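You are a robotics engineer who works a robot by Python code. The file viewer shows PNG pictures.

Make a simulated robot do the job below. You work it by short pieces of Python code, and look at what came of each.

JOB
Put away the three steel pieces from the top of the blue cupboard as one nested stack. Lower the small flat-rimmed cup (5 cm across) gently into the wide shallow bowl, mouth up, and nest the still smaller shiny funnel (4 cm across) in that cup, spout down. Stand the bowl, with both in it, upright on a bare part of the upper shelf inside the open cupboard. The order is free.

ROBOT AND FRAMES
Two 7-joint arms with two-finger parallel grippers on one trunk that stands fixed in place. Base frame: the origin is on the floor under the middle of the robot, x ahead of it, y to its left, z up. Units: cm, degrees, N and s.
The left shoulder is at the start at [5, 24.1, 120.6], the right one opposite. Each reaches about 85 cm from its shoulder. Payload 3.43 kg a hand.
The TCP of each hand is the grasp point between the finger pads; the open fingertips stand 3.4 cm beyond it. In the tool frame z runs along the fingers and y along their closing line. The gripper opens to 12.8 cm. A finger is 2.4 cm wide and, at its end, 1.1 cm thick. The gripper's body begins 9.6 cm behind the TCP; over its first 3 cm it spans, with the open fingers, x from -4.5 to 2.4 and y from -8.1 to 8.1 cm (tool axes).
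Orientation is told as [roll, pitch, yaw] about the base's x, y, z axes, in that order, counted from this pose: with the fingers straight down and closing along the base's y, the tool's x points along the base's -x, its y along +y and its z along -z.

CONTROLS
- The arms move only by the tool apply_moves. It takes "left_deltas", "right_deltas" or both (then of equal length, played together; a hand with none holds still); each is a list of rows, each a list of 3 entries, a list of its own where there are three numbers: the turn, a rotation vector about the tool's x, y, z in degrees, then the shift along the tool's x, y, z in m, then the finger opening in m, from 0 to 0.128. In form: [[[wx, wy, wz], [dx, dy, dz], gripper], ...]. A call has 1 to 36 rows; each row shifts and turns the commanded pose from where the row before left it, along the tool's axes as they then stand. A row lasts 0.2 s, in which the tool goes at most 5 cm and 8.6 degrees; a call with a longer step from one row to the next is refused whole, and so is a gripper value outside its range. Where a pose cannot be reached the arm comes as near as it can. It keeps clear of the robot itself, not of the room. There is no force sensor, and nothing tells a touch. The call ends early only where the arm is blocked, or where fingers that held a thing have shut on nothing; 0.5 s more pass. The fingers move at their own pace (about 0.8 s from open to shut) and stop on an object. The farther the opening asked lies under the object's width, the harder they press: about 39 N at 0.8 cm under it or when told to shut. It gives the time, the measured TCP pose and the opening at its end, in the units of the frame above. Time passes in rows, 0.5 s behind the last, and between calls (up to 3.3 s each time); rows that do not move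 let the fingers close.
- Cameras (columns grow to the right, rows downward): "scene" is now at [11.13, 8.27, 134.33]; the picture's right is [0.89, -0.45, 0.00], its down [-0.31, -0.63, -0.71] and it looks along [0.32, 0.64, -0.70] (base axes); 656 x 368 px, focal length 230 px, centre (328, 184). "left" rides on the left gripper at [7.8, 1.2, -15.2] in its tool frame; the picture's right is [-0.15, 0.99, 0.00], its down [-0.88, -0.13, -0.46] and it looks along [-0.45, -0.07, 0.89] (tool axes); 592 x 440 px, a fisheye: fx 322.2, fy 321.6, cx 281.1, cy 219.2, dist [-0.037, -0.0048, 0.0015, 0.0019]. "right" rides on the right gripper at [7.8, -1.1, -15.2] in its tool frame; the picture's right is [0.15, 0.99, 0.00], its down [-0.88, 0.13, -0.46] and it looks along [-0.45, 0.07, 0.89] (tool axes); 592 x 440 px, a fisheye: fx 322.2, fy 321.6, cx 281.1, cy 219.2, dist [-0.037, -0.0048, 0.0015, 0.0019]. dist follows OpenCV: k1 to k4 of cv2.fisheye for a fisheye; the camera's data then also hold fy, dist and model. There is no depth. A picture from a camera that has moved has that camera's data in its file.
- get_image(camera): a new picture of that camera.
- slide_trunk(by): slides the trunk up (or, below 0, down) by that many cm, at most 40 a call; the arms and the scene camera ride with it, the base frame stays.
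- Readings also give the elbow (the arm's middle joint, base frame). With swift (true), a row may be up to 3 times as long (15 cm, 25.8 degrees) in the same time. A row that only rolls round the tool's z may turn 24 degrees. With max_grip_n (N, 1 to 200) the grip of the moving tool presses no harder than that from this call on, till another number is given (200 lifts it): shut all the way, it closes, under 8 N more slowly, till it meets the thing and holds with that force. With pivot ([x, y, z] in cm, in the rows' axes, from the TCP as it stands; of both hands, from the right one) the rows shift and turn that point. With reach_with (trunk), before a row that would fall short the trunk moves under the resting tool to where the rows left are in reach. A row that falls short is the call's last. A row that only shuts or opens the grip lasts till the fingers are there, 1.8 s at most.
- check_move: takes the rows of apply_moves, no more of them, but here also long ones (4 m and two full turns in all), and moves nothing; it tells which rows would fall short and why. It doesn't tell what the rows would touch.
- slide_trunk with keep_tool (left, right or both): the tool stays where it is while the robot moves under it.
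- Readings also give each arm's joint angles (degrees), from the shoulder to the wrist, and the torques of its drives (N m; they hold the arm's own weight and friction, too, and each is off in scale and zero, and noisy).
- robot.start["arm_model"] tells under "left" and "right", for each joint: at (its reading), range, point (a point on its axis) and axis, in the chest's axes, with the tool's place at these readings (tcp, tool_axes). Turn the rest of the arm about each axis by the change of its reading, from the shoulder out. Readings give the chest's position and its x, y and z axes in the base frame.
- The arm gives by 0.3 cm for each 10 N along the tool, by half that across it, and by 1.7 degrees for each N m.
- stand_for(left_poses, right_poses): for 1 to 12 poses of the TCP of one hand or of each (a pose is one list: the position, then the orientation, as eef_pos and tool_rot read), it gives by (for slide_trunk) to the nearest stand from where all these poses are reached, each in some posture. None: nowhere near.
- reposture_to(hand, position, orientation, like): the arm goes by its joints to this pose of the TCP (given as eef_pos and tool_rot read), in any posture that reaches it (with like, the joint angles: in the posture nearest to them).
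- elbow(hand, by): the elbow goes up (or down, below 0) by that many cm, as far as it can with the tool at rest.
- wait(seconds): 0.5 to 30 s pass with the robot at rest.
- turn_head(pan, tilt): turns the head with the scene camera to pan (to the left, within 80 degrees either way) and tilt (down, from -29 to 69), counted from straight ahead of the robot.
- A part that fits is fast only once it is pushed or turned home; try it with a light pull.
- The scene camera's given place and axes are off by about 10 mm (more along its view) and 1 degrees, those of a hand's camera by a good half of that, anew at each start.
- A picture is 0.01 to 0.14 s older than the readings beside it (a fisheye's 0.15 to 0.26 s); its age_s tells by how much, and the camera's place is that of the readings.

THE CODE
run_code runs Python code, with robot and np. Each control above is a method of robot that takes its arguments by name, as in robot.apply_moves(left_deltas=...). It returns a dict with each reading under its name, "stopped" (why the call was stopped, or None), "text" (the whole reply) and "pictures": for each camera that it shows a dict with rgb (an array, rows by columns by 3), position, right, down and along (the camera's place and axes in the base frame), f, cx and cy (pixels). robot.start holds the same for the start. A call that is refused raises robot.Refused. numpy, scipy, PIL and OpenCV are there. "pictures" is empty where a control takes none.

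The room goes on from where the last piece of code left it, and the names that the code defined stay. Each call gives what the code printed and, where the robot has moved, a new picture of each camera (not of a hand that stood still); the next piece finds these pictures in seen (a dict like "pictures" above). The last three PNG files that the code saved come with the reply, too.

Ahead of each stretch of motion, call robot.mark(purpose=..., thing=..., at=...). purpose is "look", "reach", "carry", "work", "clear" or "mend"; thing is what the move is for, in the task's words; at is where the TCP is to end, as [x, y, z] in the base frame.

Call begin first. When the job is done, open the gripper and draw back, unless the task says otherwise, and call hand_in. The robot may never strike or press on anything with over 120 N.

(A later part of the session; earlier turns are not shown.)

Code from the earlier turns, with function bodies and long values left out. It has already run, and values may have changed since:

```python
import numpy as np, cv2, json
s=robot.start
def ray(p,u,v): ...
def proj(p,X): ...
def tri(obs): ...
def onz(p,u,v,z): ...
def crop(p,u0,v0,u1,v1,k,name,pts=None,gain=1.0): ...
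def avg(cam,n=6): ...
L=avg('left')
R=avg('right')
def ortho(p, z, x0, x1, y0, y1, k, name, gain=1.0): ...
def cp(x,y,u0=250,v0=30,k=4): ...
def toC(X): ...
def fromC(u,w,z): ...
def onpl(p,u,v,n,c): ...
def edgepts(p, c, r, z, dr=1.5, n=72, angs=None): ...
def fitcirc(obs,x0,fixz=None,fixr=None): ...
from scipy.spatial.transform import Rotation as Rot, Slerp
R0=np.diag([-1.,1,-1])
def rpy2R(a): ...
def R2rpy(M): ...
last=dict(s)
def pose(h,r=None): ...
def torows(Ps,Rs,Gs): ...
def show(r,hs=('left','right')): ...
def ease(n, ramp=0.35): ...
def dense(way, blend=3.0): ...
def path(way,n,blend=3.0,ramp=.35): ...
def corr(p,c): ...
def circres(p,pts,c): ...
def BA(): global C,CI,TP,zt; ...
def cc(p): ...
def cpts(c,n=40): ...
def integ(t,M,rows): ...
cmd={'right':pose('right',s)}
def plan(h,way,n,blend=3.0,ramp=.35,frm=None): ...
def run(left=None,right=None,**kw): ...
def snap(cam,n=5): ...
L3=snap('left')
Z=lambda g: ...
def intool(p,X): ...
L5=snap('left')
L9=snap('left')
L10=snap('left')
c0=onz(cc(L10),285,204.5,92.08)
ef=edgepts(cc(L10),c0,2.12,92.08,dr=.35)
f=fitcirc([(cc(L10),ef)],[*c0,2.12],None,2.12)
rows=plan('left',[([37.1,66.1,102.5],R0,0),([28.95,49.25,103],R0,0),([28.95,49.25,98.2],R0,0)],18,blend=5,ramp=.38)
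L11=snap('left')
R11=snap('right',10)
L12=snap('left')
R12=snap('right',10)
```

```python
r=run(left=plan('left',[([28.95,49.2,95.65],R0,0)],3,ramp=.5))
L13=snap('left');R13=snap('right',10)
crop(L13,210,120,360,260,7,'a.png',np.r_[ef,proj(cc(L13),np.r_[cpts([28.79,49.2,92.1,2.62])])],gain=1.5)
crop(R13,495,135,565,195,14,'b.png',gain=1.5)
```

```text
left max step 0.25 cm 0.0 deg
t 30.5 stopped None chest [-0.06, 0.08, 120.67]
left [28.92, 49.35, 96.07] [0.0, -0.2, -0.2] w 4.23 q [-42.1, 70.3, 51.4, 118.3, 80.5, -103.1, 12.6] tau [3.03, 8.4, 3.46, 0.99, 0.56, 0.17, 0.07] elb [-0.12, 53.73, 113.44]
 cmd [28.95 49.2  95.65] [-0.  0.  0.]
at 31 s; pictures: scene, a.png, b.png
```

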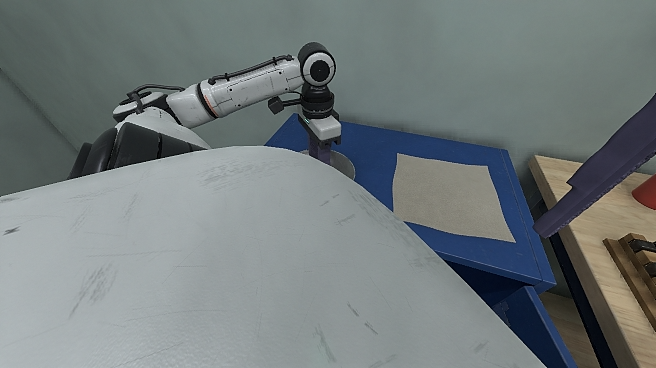

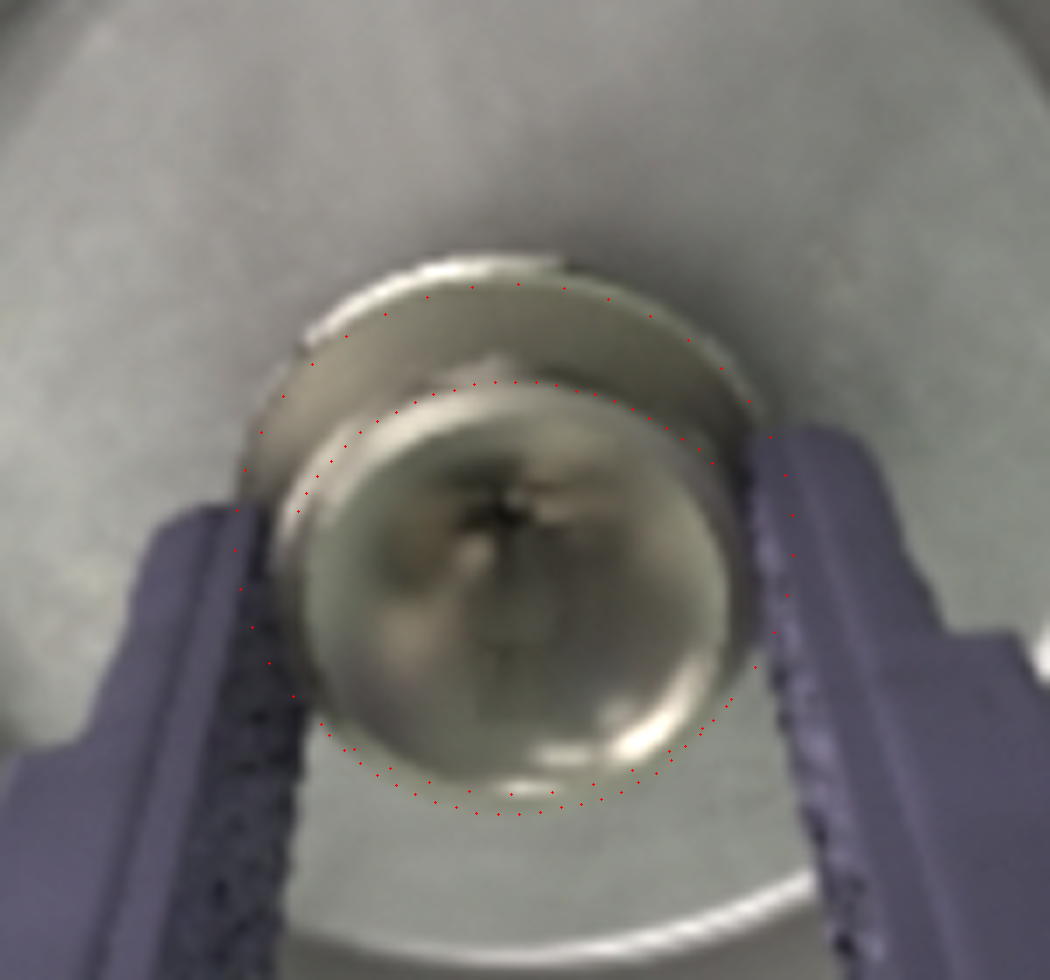

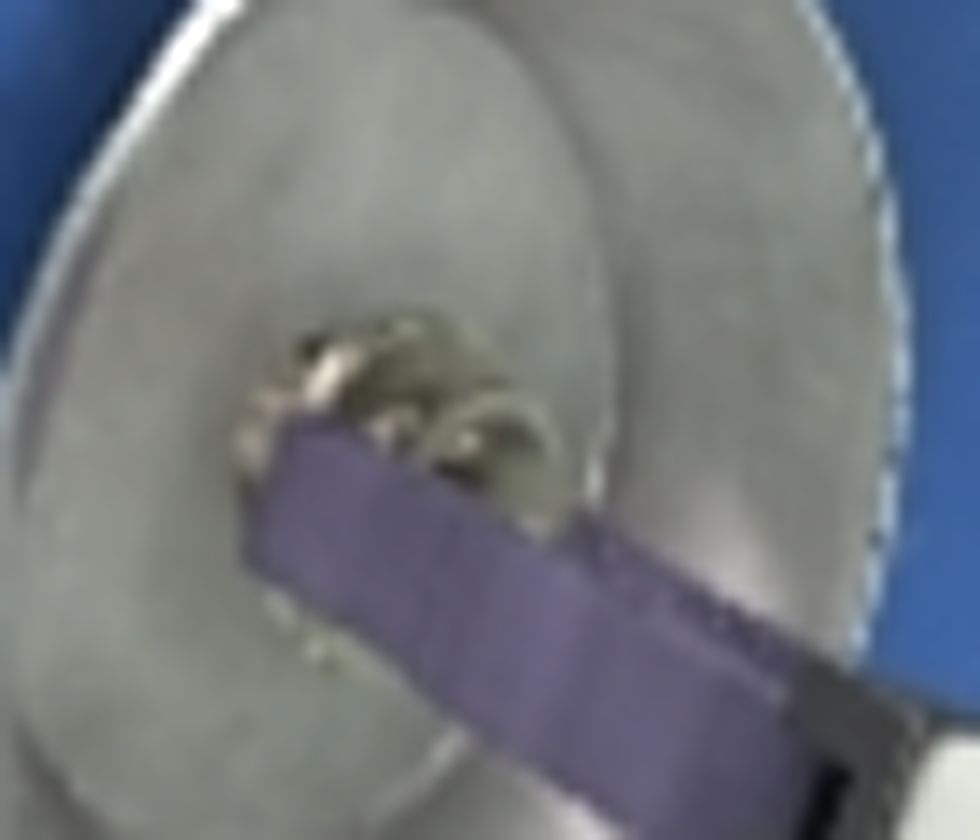

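```python
robot.mark(purpose='clear',thing='shiny funnel',at=[28.95,49.2,95.9])
r=run(left=[Z(7.0)])
L14=snap('left');R14=snap('right',10)
crop(L14,210,120,360,260,7,'a.png',gain=1.5)
crop(R14,495,135,565,195,14,'b.png',gain=1.5)
print(r['text'])
```

```text
t 31.3 stopped None chest [-0.04, 0.1, 120.65]
left [28.9, 49.36, 95.85] [0.0, -0.1, -0.2] w 7.04 q [-42.1, 70.4, 51.0, 118.3, 80.4, -102.9, 12.7] tau [3.51, 8.43, 5.46, 1.31, -0.03, 0.09, 0.0] elb [-0.12, 53.73, 113.44]
 cmd [28.95 49.2  95.65] [-0.  0.  0.]
t: 31.3
left_eef_pos: [28.9, 49.36, 95.85]
left_tool_rot: [0.0, -0.1, -0.2]
left_width: 7.04
left_joint angles: [-42.1, 70.4, 51.0, 118.3, 80.4, -102.9, 12.7]
left_joint torques: [3.51, 8.43, 5.46, 1.31, -0.03, 0.09, 0.0]
left_elbow: [-0.12, 53.73, 113.44]
right_eef_pos: [30.38, 2.84, 122.51]
right_tool_rot: [0.0, 0.1, 0.0]
right_width: 12.81
right_joint angles: [128.2, 8.2, -82.2, 92.9, 129.0, -99.3, 90.7]
right_joint torques: [10.36, 2.28, 4.55, -4.15, -0.05, 0.0, 0.1]
right_elbow: [29.18, -26.4, 140.04]
left joints allow a turn about the tool's z of: [180.0, -160.0]
trunk travel left (down, up): [-37.7, 2.4]
chest position: [-0.04, 0.1, 120.65]
chest axes: [[1.0, 0.0, 0.0], [0.0, 1.0, 0.0], [0.0, 0.0, 1.0]]
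head pan, tilt: [63.5, 44.6]
at 31 s; pictures: scene, left, a.png, b.png
```

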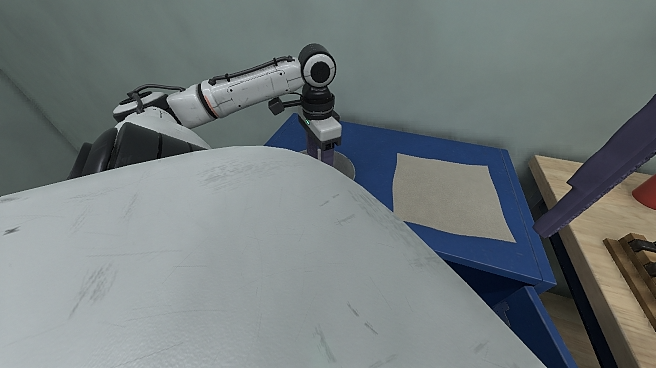

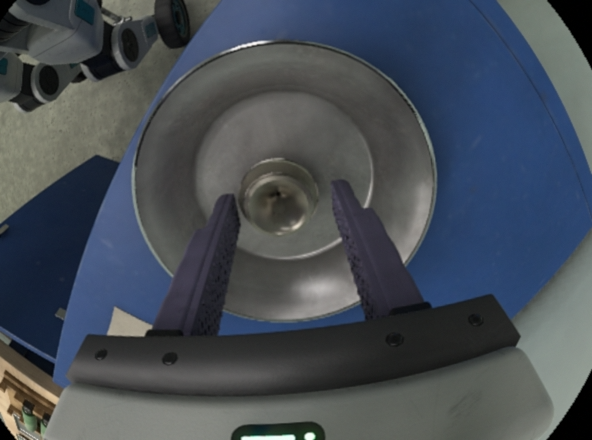

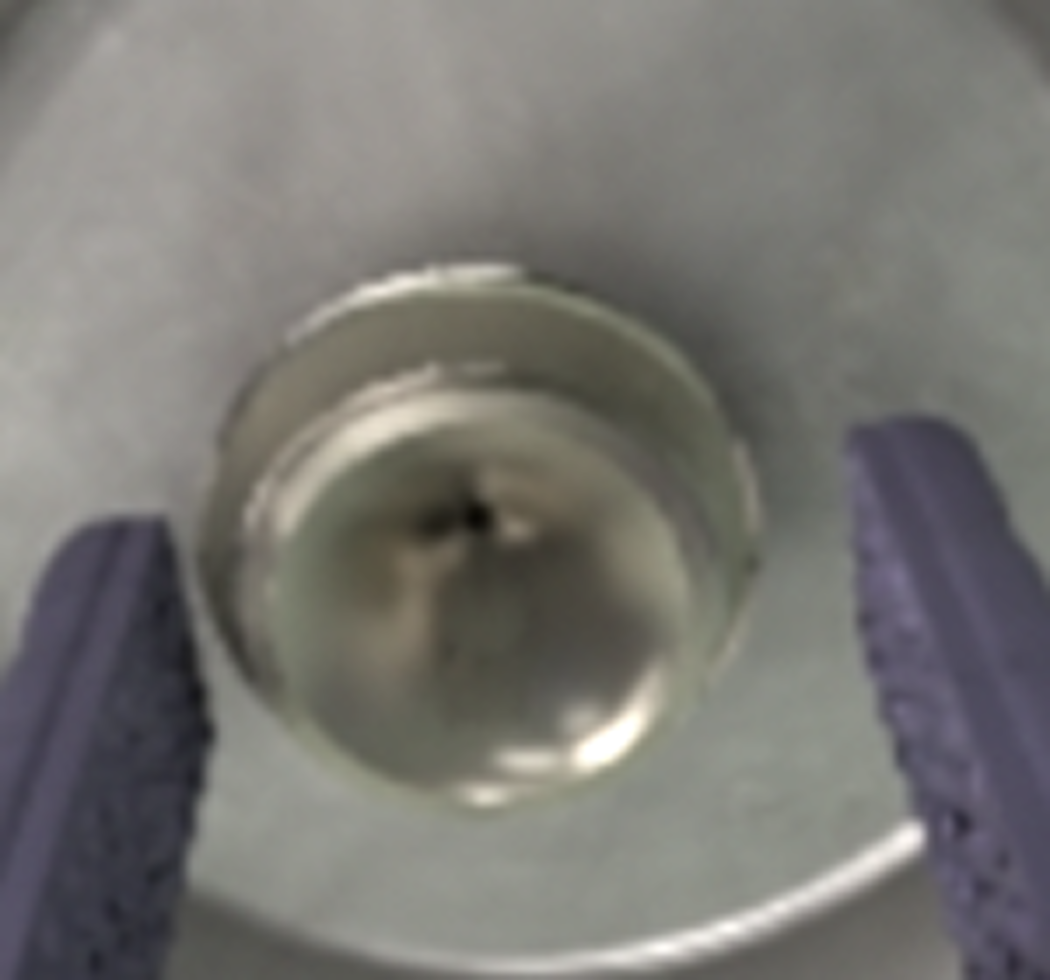

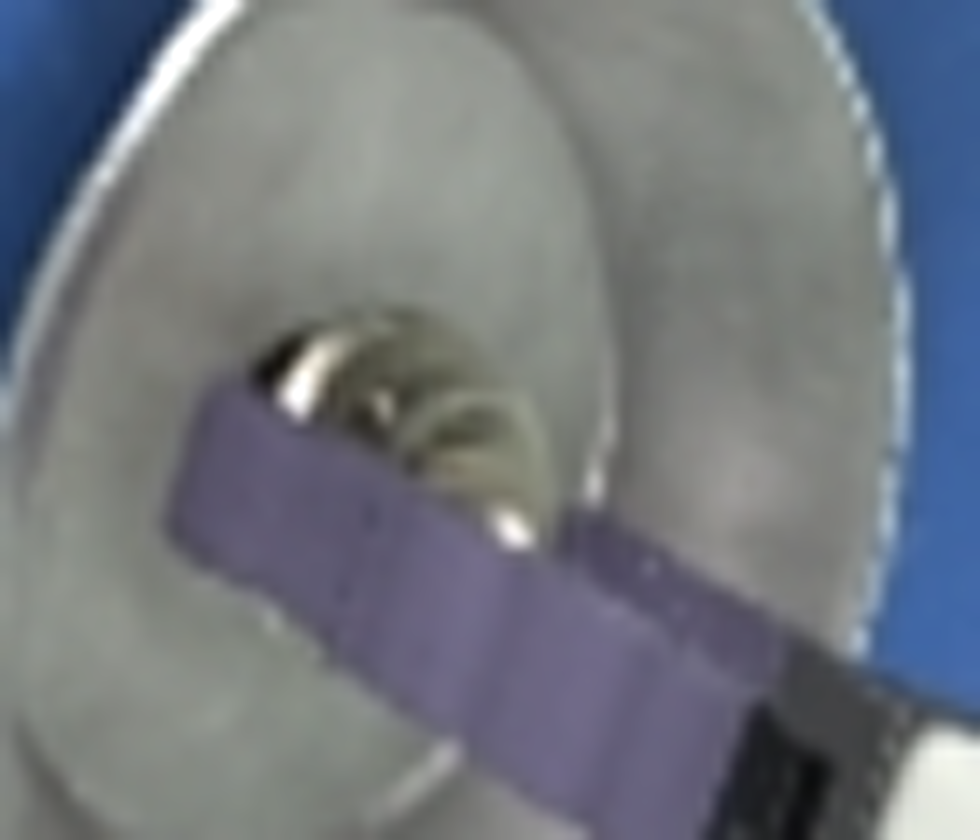

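```python
Rc=cc(R)
A=onz(Rc,*cp(70,965),89.5);B=onz(Rc,*cp(1253,155),89.5)
U=(B-A)/np.linalg.norm(B-A);W=np.array([U[1],-U[0],0]);wid=np.linalg.norm(B-A);print(A,B,wid,np.degrees(np.arctan2(W[1],W[0])))
for nm,px,c in [('shelf FR',(146,645),2),('shelf R',(268,803),2),('shelf FL',(864,158),wid-2),('shelf L',(925,280),wid-2)]:
    print(nm,toC(onpl(Rc,*cp(*px),U,c)))
def Rg(h,a=50):
    h=np.radians(h);a=np.radians(a)
    z=np.array([np.cos(h)*np.cos(a),np.sin(h)*np.cos(a),-np.sin(a)]);y=np.array([np.cos(h)*np.sin(a),np.sin(h)*np.sin(a),np.cos(a)])
    return np.c_[np.cross(y,z),y,z]
def bowlpose(c,h,a=50):
    # c: centre of the bowl's foot -> TCP pose
    hd=np.array([np.cos(np.radians(h)),np.sin(np.radians(h)),0]);M=Rg(h,a)
    return np.array(c,float)-9.6*hd+[0,0,4.1]-0.55*M[:,2],M
bc=np.array([28.7,49.25,89.5])
seq=[bowlpose(bc,90),bowlpose(bc+[0,0,4],90),bowlpose(fromC(30,-14,93.5),90),bowlpose(fromC(27,-14,66),80),bowlpose(fromC(19,0,63),55),bowlpose(fromC(18.5,12,62),46),bowlpose(fromC(18.5,16.5,52),45.5),bowlpose(fromC(18.5,16.5,47),45.5)]
for t,M in seq:
    wr=t-23.6*M[:,2];print(t.round(1),R2rpy(M),'wristC',toC(wr),'d',np.linalg.norm(wr-[5,-24.1,120.6]).round(1),robot.stand_for(right_poses=[[*t,*R2rpy(M)]])['text'])
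t,M=cmd['right']
rows=torows([t]+[q[0] for q in seq],[M]+[q[1] for q in seq],[3]*(len(seq)+1))
c=robot.check_move(right_deltas=rows);print(c)
```

```text
[57.54  4.55 89.5 ] [ 4.73 57.48 89.5 ] 74.76951919064346 44.934977391810946
shelf FR [ 2.    4.63 44.48]
shelf R [ 2.   21.31 45.97]
shelf FL [72.77  3.48 46.5 ]
shelf L [72.77 14.76 47.12]
[28.7 39.3 94. ] [40.  0. -0.] wristC [ 34.23  -6.59 112.1 ] d 54.4 by: None
[28.7 39.3 98. ] [40.  0. -0.] wristC [ 34.23  -6.59 116.1 ] d 53.9 by: None
[26.4  5.9 98. ] [40.  0. -0.] wristC [ 12.21 -31.74 116.1 ] d 26.5 by: 0.0
[26.8  4.  70.5] [ 40.   0. -10.] wristC [ 12.57 -34.56  88.6 ] d 39.6 by: 0.0
[38.4  9.8 67.5] [ 40.   0. -35.] wristC [ 14.61 -24.74  85.6 ] d 47.9 by: 0.0
[46.1 19.  66.5] [ 40.   0. -44.] wristC [ 18.03 -13.12  84.6 ] d 57.1 by: -20.0
[49.2 22.2 56.5] [ 40.    0.  -44.5] wristC [18.25 -8.62 74.6 ] d 67.1 by: -30.0
[49.2 22.2 51.5] [ 40.    0.  -44.5] wristC [18.25 -8.62 69.6 ] d 70.6 by: -30.0
{'stopped': None, 'text': "right hand would fall short: row 1, 2, 3, 7, 8 (row 1: the arm would meet the robot's body; short by 15.8 cm and 14.0 degrees; the last pose is in reach with the trunk moved by -25.0 cm; with reach_with the robot looks for a place from which the rows are in reach)", 'right hand would fall short': "row 1, 2, 3, 7, 8 (row 1: the arm would meet the robot's body; short by 15.8 cm and 14.0 degrees; the last pose is in reach with the trunk moved by -25.0 cm; with reach_with the robot looks for a place from which the rows are in reach)", 'pictures': {}}
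at 31 s; pictures: scene
```

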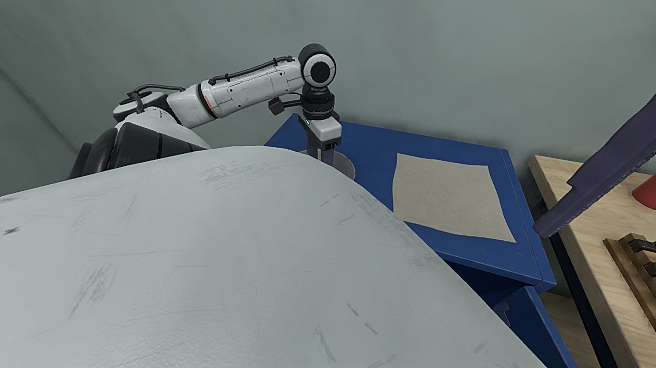

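```python
FL=np.diag([-1.,-1,1])
for h in (45,60,75,90,105,120):
    for flip in (0,1):
        t,M=bowlpose(bc,h);M=M@FL if flip else M
        print(h,flip,robot.stand_for(right_poses=[[*t,*R2rpy(M)]])['text'],'|',robot.check_move(right_deltas=torows([cmd['right'][0],t],[cmd['right'][1],M],[3,3]))['text'][:230])
for dy in (4,8,12,16):
    t,M=bowlpose(bc-[0,dy,0],90)
    print(dy,robot.stand_for(right_poses=[[*t,*R2rpy(M)]])['text'],'|',robot.check_move(right_deltas=torows([cmd['right'][0],t],[cmd['right'][1],M],[3,3]))['text'][:230])
for h in (-45,-20,0,20,45,70,90,120):
    for flip in (0,1):
        t,M=bowlpose(bc,h);M=M@FL if flip else M
        print('L',h,flip,robot.stand_for(left_poses=[[*t,*R2rpy(M)]])['text'])
```

```text
45 0 by: None | right hand would fall short: row 1 (row 1: the arm would meet the robot's body; short by 30.2 cm and 37.0 degrees; no clear posture reaches the last pose from here; with reach_with the robot looks for a place from which the rows a
45 1 by: None | right hand would fall short: row 1 (row 1: the arm would meet the robot's body; short by 35.2 cm and 98.0 degrees; no clear posture reaches the last pose from here; with reach_with the robot looks for a place from which the rows a
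60 0 by: None | right hand would fall short: row 1 (row 1: the arm would meet the robot's body; short by 21.5 cm and 22.0 degrees; no clear posture reaches the last pose from here; with reach_with the robot looks for a place from which the rows a
60 1 by: None | right hand would fall short: row 1 (row 1: the arm would meet the robot's body; short by 31.9 cm and 101.0 degrees; no clear posture reaches the last pose from here; with reach_with the robot looks for a place from which the rows 
75 0 by: None | right hand would fall short: row 1 (row 1: the arm would meet the robot's body; short by 17.2 cm and 16.0 degrees; no clear posture reaches the last pose from here; with reach_with the robot looks for a place from which the rows a
75 1 by: None | right hand would fall short: row 1 (row 1: the arm would meet the robot's body; short by 28.0 cm and 99.0 degrees; no clear posture reaches the last pose from here; with reach_with the robot looks for a place from which the rows a
90 0 by: None | right hand would fall short: row 1 (row 1: the arm would meet the robot's body; short by 15.8 cm and 14.0 degrees; no clear posture reaches the last pose from here; with reach_with the robot looks for a place from which the rows a
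90 1 by: None | right hand would fall short: row 1 (row 1: the arm would meet the robot's body; short by 18.8 cm and 74.0 degrees; no clear posture reaches the last pose from here; with reach_with the robot looks for a place from which the rows a
105 0 by: None | right hand would fall short: row 1 (row 1: the arm would meet the robot's body; short by 15.1 cm and 14.0 degrees; no clear posture reaches the last pose from here; with reach_with the robot looks for a place from which the rows a
105 1 by: None | right hand would fall short: row 1 (row 1: the arm would meet the robot's body; short by 20.8 cm and 74.0 degrees; no clear posture reaches the last pose from here; with reach_with the robot looks for a place from which the rows a
120 0 by: None | right hand would fall short: row 1 (row 1: the arm would meet the robot's body; short by 18.1 cm and 19.0 degrees; no clear posture reaches the last pose from here; with reach_with the robot looks for a place from which the rows a
120 1 by: None | right hand would fall short: row 1 (row 1: the arm would meet the robot's body; short by 29.9 cm and 96.0 degrees; no clear posture reaches the last pose from here; with reach_with the robot looks for a place from which the rows a
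4 by: None | right hand would fall short: row 1 (row 1: the arm would meet the robot's body; short by 7.3 cm and 6.0 degrees; no clear posture reaches the last pose from here; it does with the tool turned by [15.0, 0.0, 0.0] degrees about the 
8 by: -20.0 | every row is in reach
12 by: 0.0 | every row is in reach
16 by: 0.0 | every row is in reach
L -45 0 by: 0.0
L -45 1 by: 0.0
L -20 0 by: 0.0
L -20 1 by: 0.0
L 0 0 by: 0.0
L 0 1 by: 0.0
L 20 0 by: -30.0
L 20 1 by: -30.0
L 45 0 by: -30.0
L 45 1 by: -30.0
L 70 0 by: -30.0
L 70 1 by: -30.0
L 90 0 by: 0.0
L 90 1 by: 0.0
L 120 0 by: 0.0
L 120 1 by: 0.0
at 31 s; pictures: scene
```

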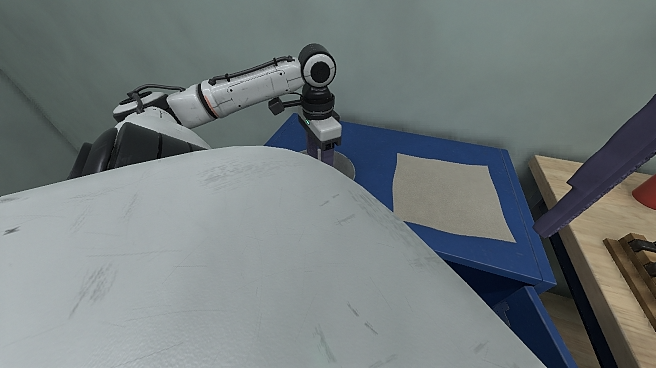

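```python
AM=s['arm_model']
def rodr(a,th):
    K=np.array([[0,-a[2],a[1]],[a[2],0,-a[0]],[-a[1],a[0],0]]);return np.eye(3)+np.sin(th)*K+(1-np.cos(th))*K@K
MD={h:dict(at=np.array(AM[h]['at']),P=np.array(AM[h]['point']),Ax=np.array(AM[h]['axis'])/np.linalg.norm(AM[h]['axis'],axis=1)[:,None],tcp=np.array(AM[h]['tcp']),T=np.array(AM[h]['tool_axes']).T,rg=np.array(AM[h]['range'])) for h in AM}
def fk(h,q,cz=120.6):
    m=MD[h];Rm=np.eye(3);t=np.array([0,0,cz],float);Ps=[];As=[]
    for i in range(7):
        Ps.append(Rm@m['P'][i]+t);As.append(Rm@m['Ax'][i])
        Q=rodr(m['Ax'][i],np.radians(q[i]-m['at'][i]));t=t+Rm@(m['P'][i]-Q@m['P'][i]);Rm=Rm@Q
    return Rm@m['tcp']+t,Rm@m['T'],np.array(Ps),np.array(As)
t,M,Ps,As=fk('left',last['left_joint angles'],120.65);print(t,R2rpy(M),Ps.round(1))
t,M,Ps,As=fk('left',np.zeros(7));print(t.round(1),M.round(2),Ps.round(1),As.round(2))
for q4 in(2,10,20,120,130,140,144):
    Ps=fk('left',[0,0,0,q4,0,0,0])[2];print(q4,np.linalg.norm(Ps[5]-Ps[1]).round(1))
crop(L,0,0,240,140,5,'a.png',gain=1.3);crop(L5,0,0,240,140,5,'b.png',gain=1.3);crop(R,170,0,592,100,3,'c.png',gain=1.3)
```

```text
[28.9852321  49.24031659 95.98929439] [ 0.02 -0.09 -0.16] [[ 5.000e+00  1.770e+01  1.206e+02]
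 [ 5.000e+00  2.410e+01  1.206e+02]
 [ 2.900e+00  3.290e+01  1.183e+02]
 [-1.000e-01  5.380e+01  1.132e+02]
 [ 9.600e+00  5.370e+01  1.150e+02]
 [ 2.900e+01  4.920e+01  1.196e+02]
 [ 2.900e+01  4.920e+01  1.141e+02]]
[ 5.  24.1 36. ] [[-1. -0. -0.]
 [-0.  1. -0.]
 [ 0. -0. -1.]] [[  5.   17.7 120.6]
 [  5.   24.1 120.6]
 [  5.   24.1 111.3]
 [  7.   24.1  89.6]
 [  5.   24.1  80. ]
 [  5.   24.1  59.6]
 [  5.   24.1  54.1]] [[ 0. -1.  0.]
 [ 1.  0. -0.]
 [ 0.  0.  1.]
 [-0. -1.  0.]
 [ 0.  0.  1.]
 [ 0. -1.  0.]
 [ 0.  0.  1.]]
2 61.1
10 61.1
20 60.8
120 34.0
130 29.4
140 24.6
144 22.7
at 31 s; pictures: a.png, b.png, c.png
```

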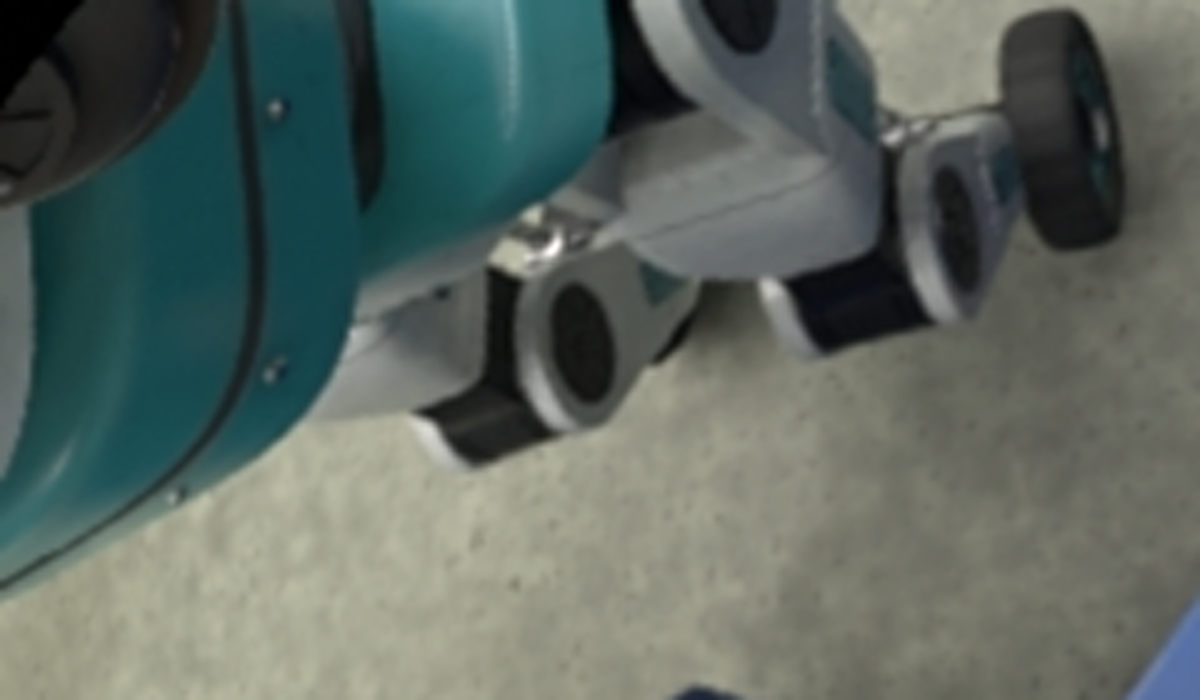

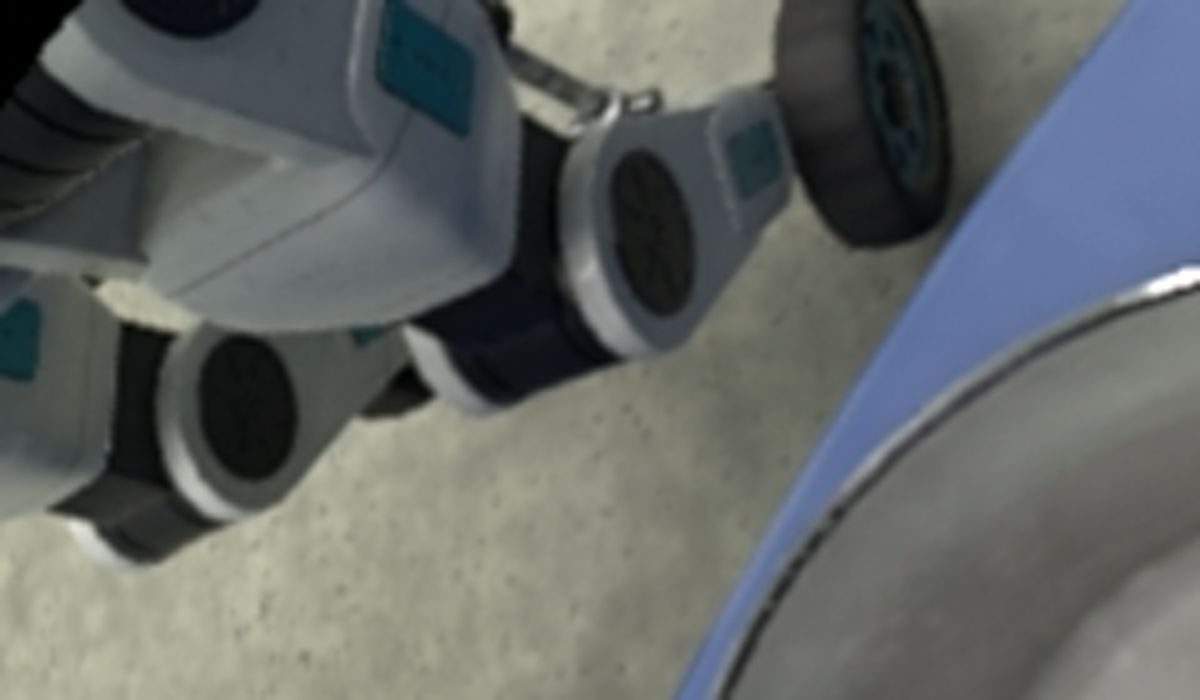

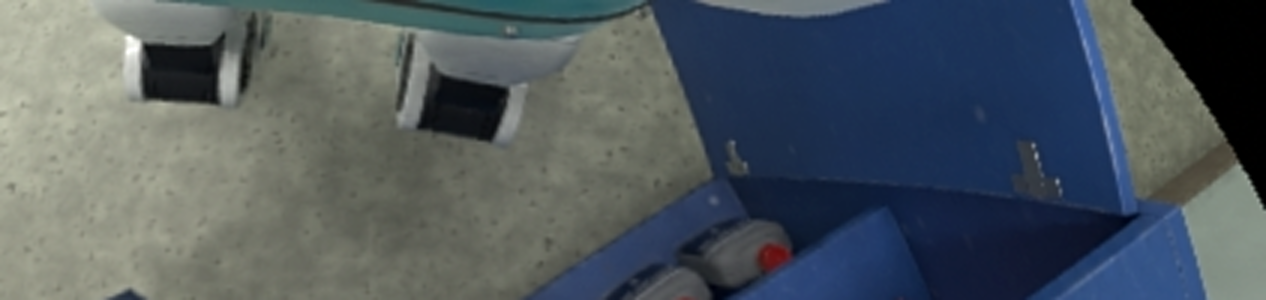

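```python
RG=MD['left']['rg']
def ik_left(t,M,cz=120.6,psis=np.radians(np.arange(-180,180,5))):
    Sh=np.array([5,24.1,cz]);Wp=t-23.6*M[:,2];v=Wp-Sh;d=np.linalg.norm(v);n=v/d
    e=np.array([2,0,-31.]);f=np.array([-2,0,-30.])
    qs=np.linspace(8,150,300);c,sn=np.cos(np.radians(qs)),np.sin(np.radians(qs))
    ds=np.hypot(e[0]+c*f[0]-sn*f[2],e[2]+sn*f[0]+c*f[2])
    if d>ds[0] or d<ds[-1]: return []
    q4=np.interp(d,ds[::-1],qs[::-1]);R4=rodr(np.array([0,-1.,0]),np.radians(q4));w0=e+R4@f;n0=w0/np.linalg.norm(w0)
    e0=e-(e@n0)*n0;e0/=np.linalg.norm(e0);B0=np.c_[n0,e0,np.cross(n0,e0)]
    ref=np.array([-.7,0,-.7]);a=ref-(ref@n)*n;a/=np.linalg.norm(a);b=np.cross(n,a)
    E=np.cos(psis)[:,None]*a+np.sin(psis)[:,None]*b
    Rs=np.stack([np.tile(n,(len(E),1)),E,np.cross(n,E)],2)@B0.T
    s1=Rot.from_matrix(Rs).as_euler('YXZ',degrees=True)
    w1=Rot.from_matrix(np.transpose(Rs@R4,(0,2,1))@M@R0).as_euler('ZYZ',degrees=True)
    wr=lambda x:(x+180)%360-180
    out=[]
    for i in range(len(E)):
        for sh in(s1[i],wr(np.array([s1[i,0]+180,180-s1[i,1],s1[i,2]+180]))):
            w=w1[i] # q6 negative branch only
            q=np.array([-sh[0],sh[1],sh[2],q4,w[0],-w[1],w[2]])
            mg=min((q-RG[:,0]).min(),(RG[:,1]-q).min())
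            if mg>0: out.append((np.degrees(psis[i]),q,mg,Sh+Rs[i]@e,Wp,Sh))
    return out
def toCs(X): X=np.atleast_2d(X);d=X-A;return np.c_[d@U,d@W,X[:,2]]
def dbox(P,lo,hi): return np.linalg.norm(np.maximum(np.maximum(np.array(lo)-P,P-np.array(hi)),0),axis=1)
def ddoor(P,a,b):
    a=np.array(a,float);b=np.array(b,float);l=np.linalg.norm(b-a);e=(b-a)/l;d=P[:,:2]-a
    return dbox(np.c_[d@e,d@[-e[1],e[0]],P[:,2]],[0,-1.2,3],[l,1.2,87])
def dist(X):
    P=toCs(X)
    return dict(top=dbox(P,[0,0,86.8],[wid,45,89.5]),rwall=dbox(P,[0,0,0],[2.2,45,89]),lwall=dbox(P,[wid-2.2,0,0],[wid,45,89]),post=dbox(P,[35,0,0],[38.8,3.5,88]),rdoor=ddoor(P,[1.5,-.5],[-6,-35.5]),ldoor=ddoor(P,[wid-1.5,-.5],[wid+8,-35]))
def clr(X,r=0):
    d=dist(X);k=min(d,key=lambda k:(d[k]-r).min());return round(float((d[k]-r).min()),1),k
def boxpts(lo,hi): return np.array([[x,y,z] for x in np.linspace(lo[0],hi[0],4) for y in np.linspace(lo[1],hi[1],7) for z in np.linspace(lo[2],hi[2],3)])
HP=np.r_[boxpts([-4.5,-8.1,-13],[2.4,8.1,-9.6]),boxpts([-4.5,-6,-16],[3,6,-13]),boxpts([-1.2,-3,-9.6],[1.2,3,0]),boxpts([4,-2.5,-20],[11.5,4.5,-13.5]),boxpts([-4.2,-4.2,-28],[4.2,4.2,-16])]
def report(c,h,cz=120.6):
    t,M=bowlpose(c,h);M=M@FL;sol=ik_left(t,M,cz)
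    txt=f'C{toC(c).round(0)} h{h:.0f} bowl{clr(np.r_[cpts([c[0],c[1],c[2]+4.2,9.8]),cpts([c[0],c[1],c[2],6.7])])} hand{clr(t+HP@M.T)} wr{(t-23.6*M[:,2]).round(0)} d{np.linalg.norm(t-23.6*M[:,2]-[5,24.1,cz]):.0f}'
    if not sol: print(txt,'NO IK');return
    cl=[]
    for ps,q,mg,E,Wp,Sh in sol:
        l=np.linspace(0,1,8)[:,None];cl.append(clr(np.r_[Sh+(E-Sh)*l,E+(Wp-E)*l],np.r_[np.full(8,6),np.linspace(6,4.5,8)]))
    b=max(sol,key=lambda x:x[2]);i=int(np.argmin([c[0] for c in cl]))
    print(txt,f'psi {sol[0][0]:.0f}..{sol[-1][0]:.0f}({len(sol)}) best {b[0]:.0f} mg{b[2]:.0f} q{b[1].round(0)} worst arm {cl[i]}@{sol[i][0]:.0f}')
np.set_printoptions(suppress=True,linewidth=200)
sol=ik_left(*pose('left'));b=min(sol,key=lambda x:np.abs(x[1]-last['left_joint angles']).sum());print(b[:4])
for h in(-90,-75,-60,-45,-30,-15):report(bc,h)
print()
for u,w,z,h in[(40,8,93,-55),(28,0,93,-65),(18,-10,93,-75),(16,-14,91,-75),(16,-14,86,-65),(16,-14,80,-55),(16,-14,74,-45),(16,-13,68,-35),(16,-10,62,-25),(16,-4,58,-12),(16,2,56,0),(16,9,54,10),(16,16.5,52,18),(16,16.5,46.5,18)]:
    report(fromC(u,w,z),h)
report(fromC(16,16.5,46.5),18,114)
```

```text
(np.float64(40.0), array([ -45.290328  ,   70.89135127,   53.19635244,  118.20762765,   81.01212539, -101.59834205,   12.51686097]), np.float64(13.401657952746248), array([ -0.29383192,  53.91611549, 113.67363003]))
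C[52. 11. 90.] h-90 bowl(0.0, 'top') hand(2.6, 'top') wr[ 29.  74. 112.] d56 psi -180..175(36) best 80 mg19 q[-27.  96.  -4.  54. 144. -96. -44.] worst arm (16.9, 'top')@30
C[52. 11. 90.] h-75 bowl(0.0, 'top') hand(2.6, 'top') wr[ 22.  74. 112.] d53 psi -180..175(50) best 65 mg25 q[  83.  102. -103.   67.  136.  -90.  -27.] worst arm (13.5, 'top')@15
C[52. 11. 90.] h-60 bowl(0.0, 'top') hand(2.6, 'top') wr[ 16.  71. 112.] d49 psi -180..175(56) best 55 mg31 q[  95.  116. -108.   81.  130.  -83.  -12.] worst arm (11.3, 'ldoor')@5
C[52. 11. 90.] h-45 bowl(0.0, 'top') hand(2.6, 'top') wr[ 11.  67. 112.] d44 psi -180..175(59) best 165 mg34 q[ 136.   48.  108.   95. -120.  -79.  -78.] worst arm (7.5, 'ldoor')@-5
C[52. 11. 90.] h-30 bowl(0.0, 'top') hand(2.6, 'top') wr[  7.  62. 112.] d39 psi -180..175(54) best 170 mg35 q[ 135.   45.  104.  109. -107.  -78.  -82.] worst arm (5.7, 'ldoor')@-15
C[52. 11. 90.] h-15 bowl(0.0, 'top') hand(2.6, 'top') wr[  4.  56. 112.] d33 psi -180..175(47) best -180 mg21 q[126.  41. 103. 123. -91. -84. -85.] worst arm (6.9, 'ldoor')@-10

C[40.  8. 93.] h-55 bowl(3.5, 'top') hand(6.1, 'top') wr[ 21.  59. 116.] d39 psi -180..175(54) best 175 mg31 q[ 129.   25.  116.  109. -112.  -82.  -81.] worst arm (7.0, 'ldoor')@-5
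C[28. -0. 93.] h-65 bowl(3.5, 'top') hand(6.1, 'top') wr[ 27.  47. 116.] d32 psi -180..175(56) best -170 mg20 q[ 123.    1.  125.  124. -100.  -84.  -84.] worst arm (5.8, 'top')@-5
C[ 18. -10.  93.] h-75 bowl(4.8, 'top') hand(6.7, 'top') wr[ 31.  34. 116.] d29 psi -160..135(28) best 20 mg12 q[   6.   39.    7.  132.   82. -100.   55.] worst arm (3.5, 'top')@15
C[ 16. -14.  91.] h-75 bowl(7.1, 'top') hand(8.0, 'top') wr[ 30.  30. 114.] d27 psi 10..140(28) best 15 mg8 q[   5.   26.    4.  136.   70. -106.   55.] worst arm (4.0, 'top')@25
C[ 16. -14.  86.] h-65 bowl(4.3, 'top') hand(3.8, 'top') wr[ 26.  29. 109.] d24 psi -5..145(31) best 0 mg3 q[  -9.    7.    9.  141.   49. -109.   45.] worst arm (6.6, 'ldoor')@35
C[ 16. -14.  80.] h-55 bowl(4.9, 'top') hand(5.3, 'top') wr[ 22.  27. 103.] d25 psi -25..110(28) best -20 mg4 q[ -21.  -16.   13.  140.   29. -101.   25.] worst arm (5.7, 'ldoor')@35
C[ 16. -14.  74.] h-45 bowl(6.0, 'rdoor') hand(9.5, 'top') wr[19. 24. 97.] d28 psi -25..110(30) best -10 mg10 q[-35.  -9.   4. 134.  27. -74.  34.] worst arm (5.8, 'ldoor')@35
C[ 16. -13.  68.] h-35 bowl(5.8, 'rdoor') hand(10.4, 'top') wr[16. 21. 91.] d32 psi -25..130(32) best 0 mg20 q[-39.  -1.  -6. 124.  20. -51.  50.] worst arm (5.7, 'ldoor')@40
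C[ 16. -10.  62.] h-25 bowl(5.2, 'rdoor') hand(11.2, 'top') wr[16. 19. 85.] d38 psi -25..135(33) best 20 mg33 q[-32.  14. -20. 111.   1. -35.  89.] worst arm (3.1, 'top')@105
C[16. -4. 58.] h-12 bowl(3.9, 'rdoor') hand(9.2, 'post') wr[19. 18. 81.] d43 psi -25..135(29) best 30 mg42 q[-22.  19. -30.  99. -19. -35. 126.] worst arm (1.6, 'top')@105
C[16.  2. 56.] h0 bowl(3.8, 'rdoor') hand(7.5, 'post') wr[23. 17. 79.] d46 psi -25..140(30) best 25 mg35 q[-16.  13. -27.  90. -26. -37. 137.] worst arm (0.8, 'top')@110
C[16.  9. 54.] h10 bowl(4.0, 'rwall') hand(5.9, 'post') wr[28. 18. 77.] d50 psi -30..140(31) best 20 mg29 q[ -8.   8. -22.  78. -29. -37. 143.] worst arm (-0.3, 'top')@105
C[16. 16. 52.] h18 bowl(4.0, 'rwall') hand(5.0, 'post') wr[34. 20. 75.] d55 psi -40..140(32) best 115 mg29 q[  46.   22. -118.   61.    2.  -48. -141.] worst arm (-2.0, 'top')@125
C[16. 16. 46.] h18 bowl(4.0, 'rwall') hand(5.0, 'post') wr[34. 20. 69.] d59 psi -145..145(53) best 110 mg32 q[  36.   12. -112.   36.   -5.  -36. -140.] worst arm (1.4, 'post')@120
C[16. 16. 46.] h18 bowl(4.0, 'rwall') hand(5.0, 'post') wr[34. 20. 69.] d54 psi -35..140(32) best 115 mg28 q[  48.   24. -119.   65.    3.  -50. -142.] worst arm (-4.0, 'top')@115
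at 31 s; pictures: none, as the robot has not moved
```

```python
def lp(c,h,a=50):
    t,M=bowlpose(c,h,a);return t,M@FL
route=[(52,11.3,93.5,-60),(34,0,93.5,-70),(18,-14,93.5,-82),(14,-22,87,-86),(13.5,-24,78,-78),(15,-18,68,-50),(16,-8,58,-20),(16.5,5,53,5),(17,16.5,51,20),(17,16.5,45.5,20)]
for u,w,z,h in route: report(fromC(u,w,z),h)
tg,Mg=lp(bc,-60);print(tg,R2rpy(Mg))
seq=[cmd['left'],(cmd['left'][0]+[0,0,6],R0),(tg-4.5*Mg[:,2],Mg),(tg,Mg)]+[lp(fromC(u,w,z),h) for u,w,z,h in route]
rows=torows([q[0] for q in seq],[q[1] for q in seq],[3]*len(seq))
print(robot.check_move(left_deltas=rows)['text'])
for q in seq[-3:]:print(robot.stand_for(left_poses=[[*q[0],*R2rpy(q[1])]])['text'])
crop(L9,0,0,180,290,4,'a.png',gain=1.4);crop(L3,0,160,160,380,5,'b.png',gain=1.6)
```

```text
C[52. 11. 94.] h-60 bowl(4.0, 'top') hand(6.6, 'top') wr[ 16.  71. 116.] d49 psi -180..175(52) best 160 mg30 q[ 140.   47.  111.   82. -133.  -85.  -74.] worst arm (14.3, 'ldoor')@10
C[34. -0. 94.] h-70 bowl(4.0, 'top') hand(6.6, 'top') wr[ 25.  52. 116.] d35 psi -180..175(52) best -175 mg26 q[ 124.   10.  120.  118. -110.  -85.  -90.] worst arm (6.9, 'ldoor')@0
C[ 18. -14.  94.] h-82 bowl(8.3, 'top') hand(8.7, 'top') wr[ 31.  32. 116.] d28 psi 10..135(26) best 25 mg11 q[  10.   40.    1.  133.   85. -100.   55.] worst arm (3.1, 'top')@15
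C[ 14. -22.  87.] h-86 bowl(7.1, 'rdoor') hand(5.8, 'top') wr[ 30.  24. 110.] d28 psi 10..140(27) best 25 mg10 q[   4.   22.  -11.  134.   62. -102.   49.] worst arm (3.3, 'top')@45
C[ 14. -24.  78.] h-78 bowl(5.7, 'rdoor') hand(6.9, 'top') wr[ 26.  22. 101.] d29 psi -20..125(30) best 0 mg13 q[-18.  -2.  -4. 131.  36. -99.  25.] worst arm (4.9, 'top')@60
C[ 15. -18.  68.] h-50 bowl(5.9, 'rdoor') hand(11.3, 'top') wr[18. 22. 91.] d33 psi -25..130(32) best 0 mg21 q[-36.  -1.  -4. 123.  29. -61.  34.] worst arm (5.5, 'top')@90
C[16. -8. 58.] h-20 bowl(4.8, 'rdoor') hand(10.8, 'post') wr[17. 19. 81.] d42 psi -25..135(30) best 40 mg43 q[-21.  26. -37. 101. -19. -33. 129.] worst arm (1.8, 'top')@110
C[16.  5. 53.] h5 bowl(4.5, 'rwall') hand(6.5, 'post') wr[24. 18. 76.] d49 psi -30..140(31) best 20 mg31 q[-13.   8. -23.  80. -31. -33. 141.] worst arm (0.3, 'top')@115
C[17. 16. 51.] h20 bowl(5.0, 'rwall') hand(4.9, 'post') wr[34. 20. 74.] d55 psi -140..140(33) best 110 mg29 q[  42.   22. -113.   58.   -0.  -48. -143.] worst arm (-1.4, 'top')@110
C[17. 16. 46.] h20 bowl(5.0, 'rwall') hand(4.9, 'post') wr[34. 20. 68.] d60 psi -145..145(41) best 100 mg28 q[  31.   10. -101.   30.  -11.  -34. -143.] worst arm (2.5, 'post')@115
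[23.72323341 57.8700126  94.02132444] [-40.  -0.  30.]
left hand would fall short: row 11 (row 11: the arm would meet the robot's body; short by 3.7 cm and 8.0 degrees; the last pose is in reach with the trunk moved by -5.0 cm; with reach_with the robot looks for a place from which the rows are in reach)
by: 0.0
by: -10.0
by: -20.0
at 31 s; pictures: scene, a.png, b.png
```

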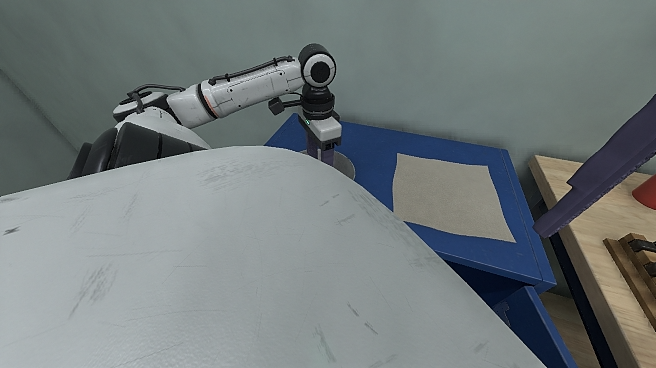

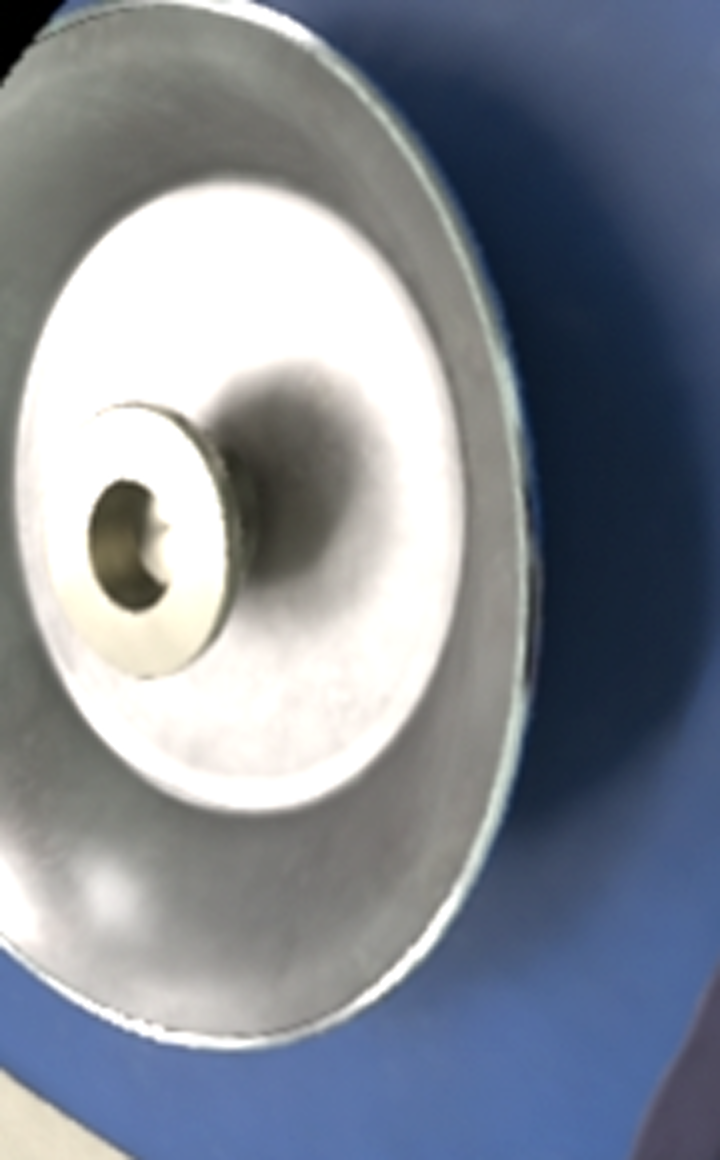

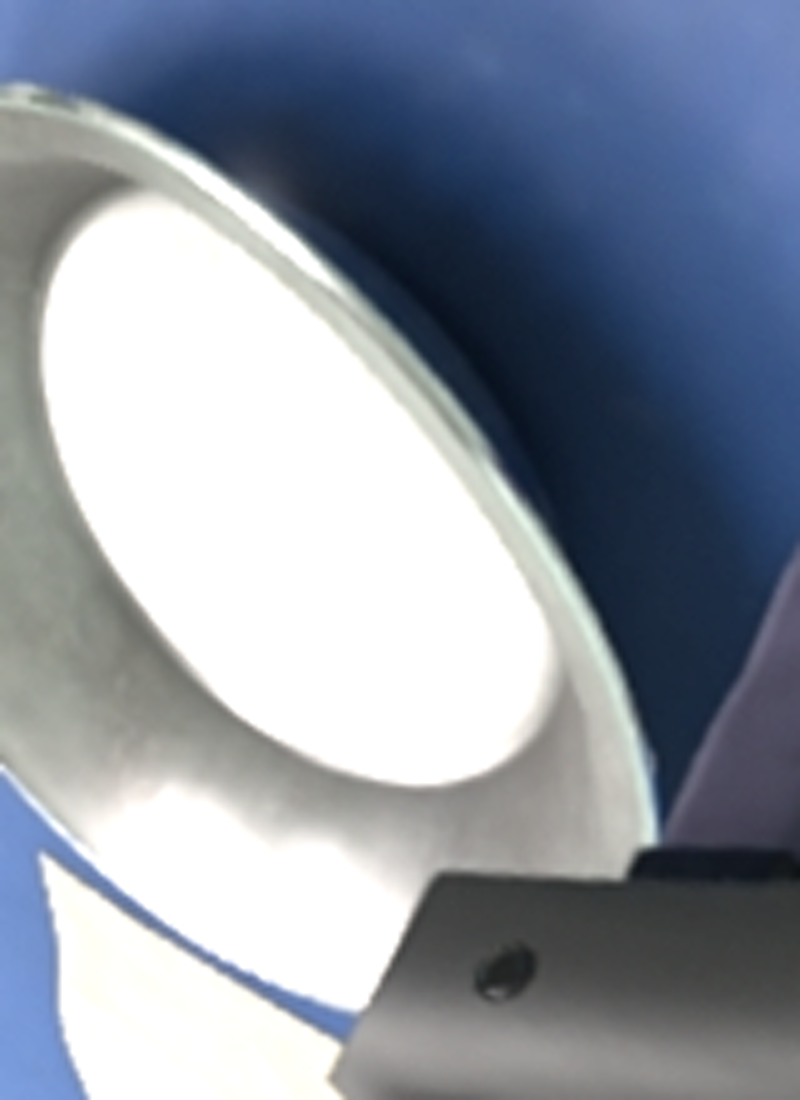

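```python
def bowlpose(c,h,a=52):
    hd=np.array([np.cos(np.radians(h)),np.sin(np.radians(h)),0]);M=Rg(h,a)
    return np.array(c,float)-9.55*hd+[0,0,4.1]-0.65*M[:,2],M
def lp(c,h,a=52):
    t,M=bowlpose(c,h,a);return t,M@FL
eb=edgepts(cc(L14),bc,9.75,93.75,dr=.8);print(len(eb),fitcirc([(cc(L14),eb)],[*bc[:2],93.75,9.75],None,9.75))
tg,Mg=lp(bc,-60)
for mid in [[(15,-17,68,-55),(16,-5,59,-25)],[(15,-16,68,-55),(16,-4,59,-28)],[(15,-18,68,-50),(15.5,-5,60,-20)]]:
    route=[(52,11.3,93.5,-60),(34,0,93.5,-70),(18,-14,93.5,-82),(14,-22,87,-86),(13.5,-24,78,-78)]+mid+[(16.5,6,54,0),(17,16.5,51,18),(17,16.5,45.5,18)]
    seq=[cmd['left'],(cmd['left'][0]+[0,0,6],R0),(tg-4.5*Mg[:,2],Mg),(tg,Mg)]+[lp(fromC(u,w,z),h) for u,w,z,h in route]
    rows=torows([q[0] for q in seq],[q[1] for q in seq],[3]*len(seq))
    print(robot.check_move(left_deltas=rows)['text'])
way=[(cmd['left'][0]+[0,0,6],R0,7),(tg-8*Mg[:,2],Mg,2.6),(tg,Mg,2.6)]
Ps,Rs,Gs=path([(*cmd['left'],7)]+way,20,3.5,.4)
wall=np.concatenate([cpts([*bc[:2],89.7+4.05*k,6.45+3.2*k],200) for k in np.linspace(0,1,12)])
stack=np.r_[cpts([28.8,48.9,93.5,2.15]),cpts([28.8,48.9,92.1,2.62])]
for t,M,g in zip(Ps,Rs,Gs):
    F=np.r_[boxpts([-1.2,g/2,0],[1.2,g/2+1.1,3.4]),boxpts([-1.2,-g/2-1.1,0],[1.2,-g/2,3.4])]@M.T+t
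    print(t.round(1),R2rpy(M).round(0),round(g,1),'wall',np.linalg.norm(F[:,None]-wall,axis=2).min().round(1),'stack',np.linalg.norm(F[:,None]-stack,axis=2).min().round(1),'z',F[:,2].min().round(2))
rows=plan('left',way,20,3.5,.4);print(robot.check_move(left_deltas=rows)['text'])
```

```text
51 (array([28.73, 49.26, 93.65,  9.75]), 0.075)
every row is in reach
every row is in reach
every row is in reach
[29.  49.2 95.6] [-0.  0.  0.] 7.0 wall 2.8 stack 0.6 z 92.25
[29.  49.2 95.7] [-0.  0.  0.] 7.0 wall 2.8 stack 0.7 z 92.29
[29.  49.2 96. ] [-0.  0.  0.] 7.0 wall 3.0 stack 0.8 z 92.57
[29.  49.2 96.7] [-0.  0.  0.] 7.0 wall 3.5 stack 1.1 z 93.29
[29.  49.2 98. ] [-0.  0.  0.] 7.0 wall 4.3 stack 1.5 z 94.58
[28.9 49.2 99.8] [-0. -0.  0.] 7.0 wall 5.4 stack 3.1 z 96.44
[ 28.6  49.7 101.4] [-1. -0.  1.] 6.8 wall 6.2 stack 4.6 z 97.85
[ 27.8  51.1 101.5] [-6. -1.  4.] 6.3 wall 5.2 stack 4.9 z 97.64
[ 26.8  52.8 101.3] [-11.  -2.   8.] 5.8 wall 4.1 stack 5.0 z 97.2
[ 25.8  54.5 101.1] [-16.  -2.  12.] 5.2 wall 3.2 stack 5.1 z 96.83
[ 24.8  56.2 101. ] [-21.  -3.  16.] 4.6 wall 2.8 stack 5.8 z 96.55
[ 23.8  57.9 100.8] [-26.  -2.  20.] 4.0 wall 3.1 stack 6.8 z 96.36
[ 22.8  59.6 100.7] [-31.  -2.  24.] 3.5 wall 3.7 stack 8.2 z 96.26
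[ 21.8  61.2 100.5] [-35.  -1.  28.] 2.9 wall 4.6 stack 9.8 z 96.2
[21.7 61.3 99.3] [-38.  -0.  30.] 2.6 wall 3.9 stack 9.4 z 95.17
[22.4 60.1 97.5] [-38.   0.  30.] 2.6 wall 1.8 stack 7.3 z 93.3
[23.  59.1 95.9] [-38.   0.  30.] 2.6 wall 1.2 stack 5.8 z 91.79
[23.4 58.4 94.9] [-38.   0.  30.] 2.6 wall 1.2 stack 4.6 z 90.77
[23.6 58.  94.4] [-38.   0.  30.] 2.6 wall 1.2 stack 4.1 z 90.21
[23.7 57.9 94.1] [-38.   0.  30.] 2.6 wall 1.2 stack 3.8 z 89.99
[23.7 57.9 94.1] [-38.   0.  30.] 2.6 wall 1.2 stack 3.8 z 89.96
left max step 2.35 cm 6.3 deg
every row is in reach
at 31 s; pictures: scene
```

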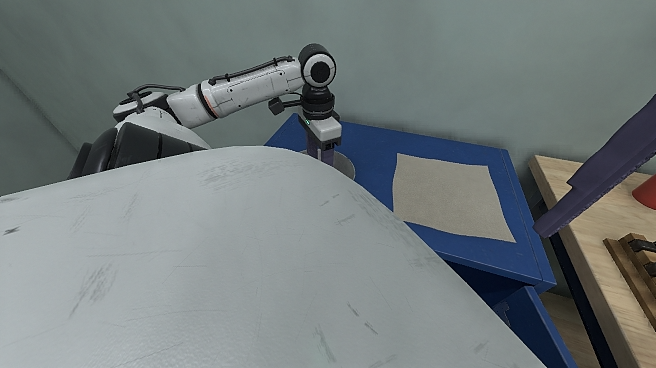

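```python
robot.mark(purpose='reach',thing='wide shallow bowl',at=[float(x) for x in tg.round(1)])
way=[(cmd['left'][0]+[0,0,6],R0,7),(tg-8*Mg[:,2],Mg,2.6),(tg-4.2*Mg[:,2],Mg,2.6)]
r=run(left=plan('left',way,18,3.5,.35))
L15=snap('left');R15=snap('right',10)
crop(L15,60,40,480,360,3,'a.png',proj(cc(L15),np.r_[cpts([*bc[:2],93.72,9.75],90),cpts([*bc[:2],89.9,6.44],90)]),gain=1.3)
crop(R15,495,135,565,195,14,'b.png',gain=1.5)
```

```text
left max step 2.04 cm 5.76 deg
t 35.2 stopped None chest [-0.04, 0.1, 120.71]
left [22.41, 60.15, 97.66] [-37.9, -0.1, 29.8] w 2.73 q [-43.6, 57.5, 70.5, 78.6, 101.9, -110.1, -1.2] tau [0.73, 11.54, 4.61, 2.21, 0.68, 0.08, 0.0] elb [-4.89, 51.34, 109.2]
 cmd [22.43 60.11 97.42] [-38.   0.  30.]
at 35 s; pictures: scene, left, a.png, b.png
```

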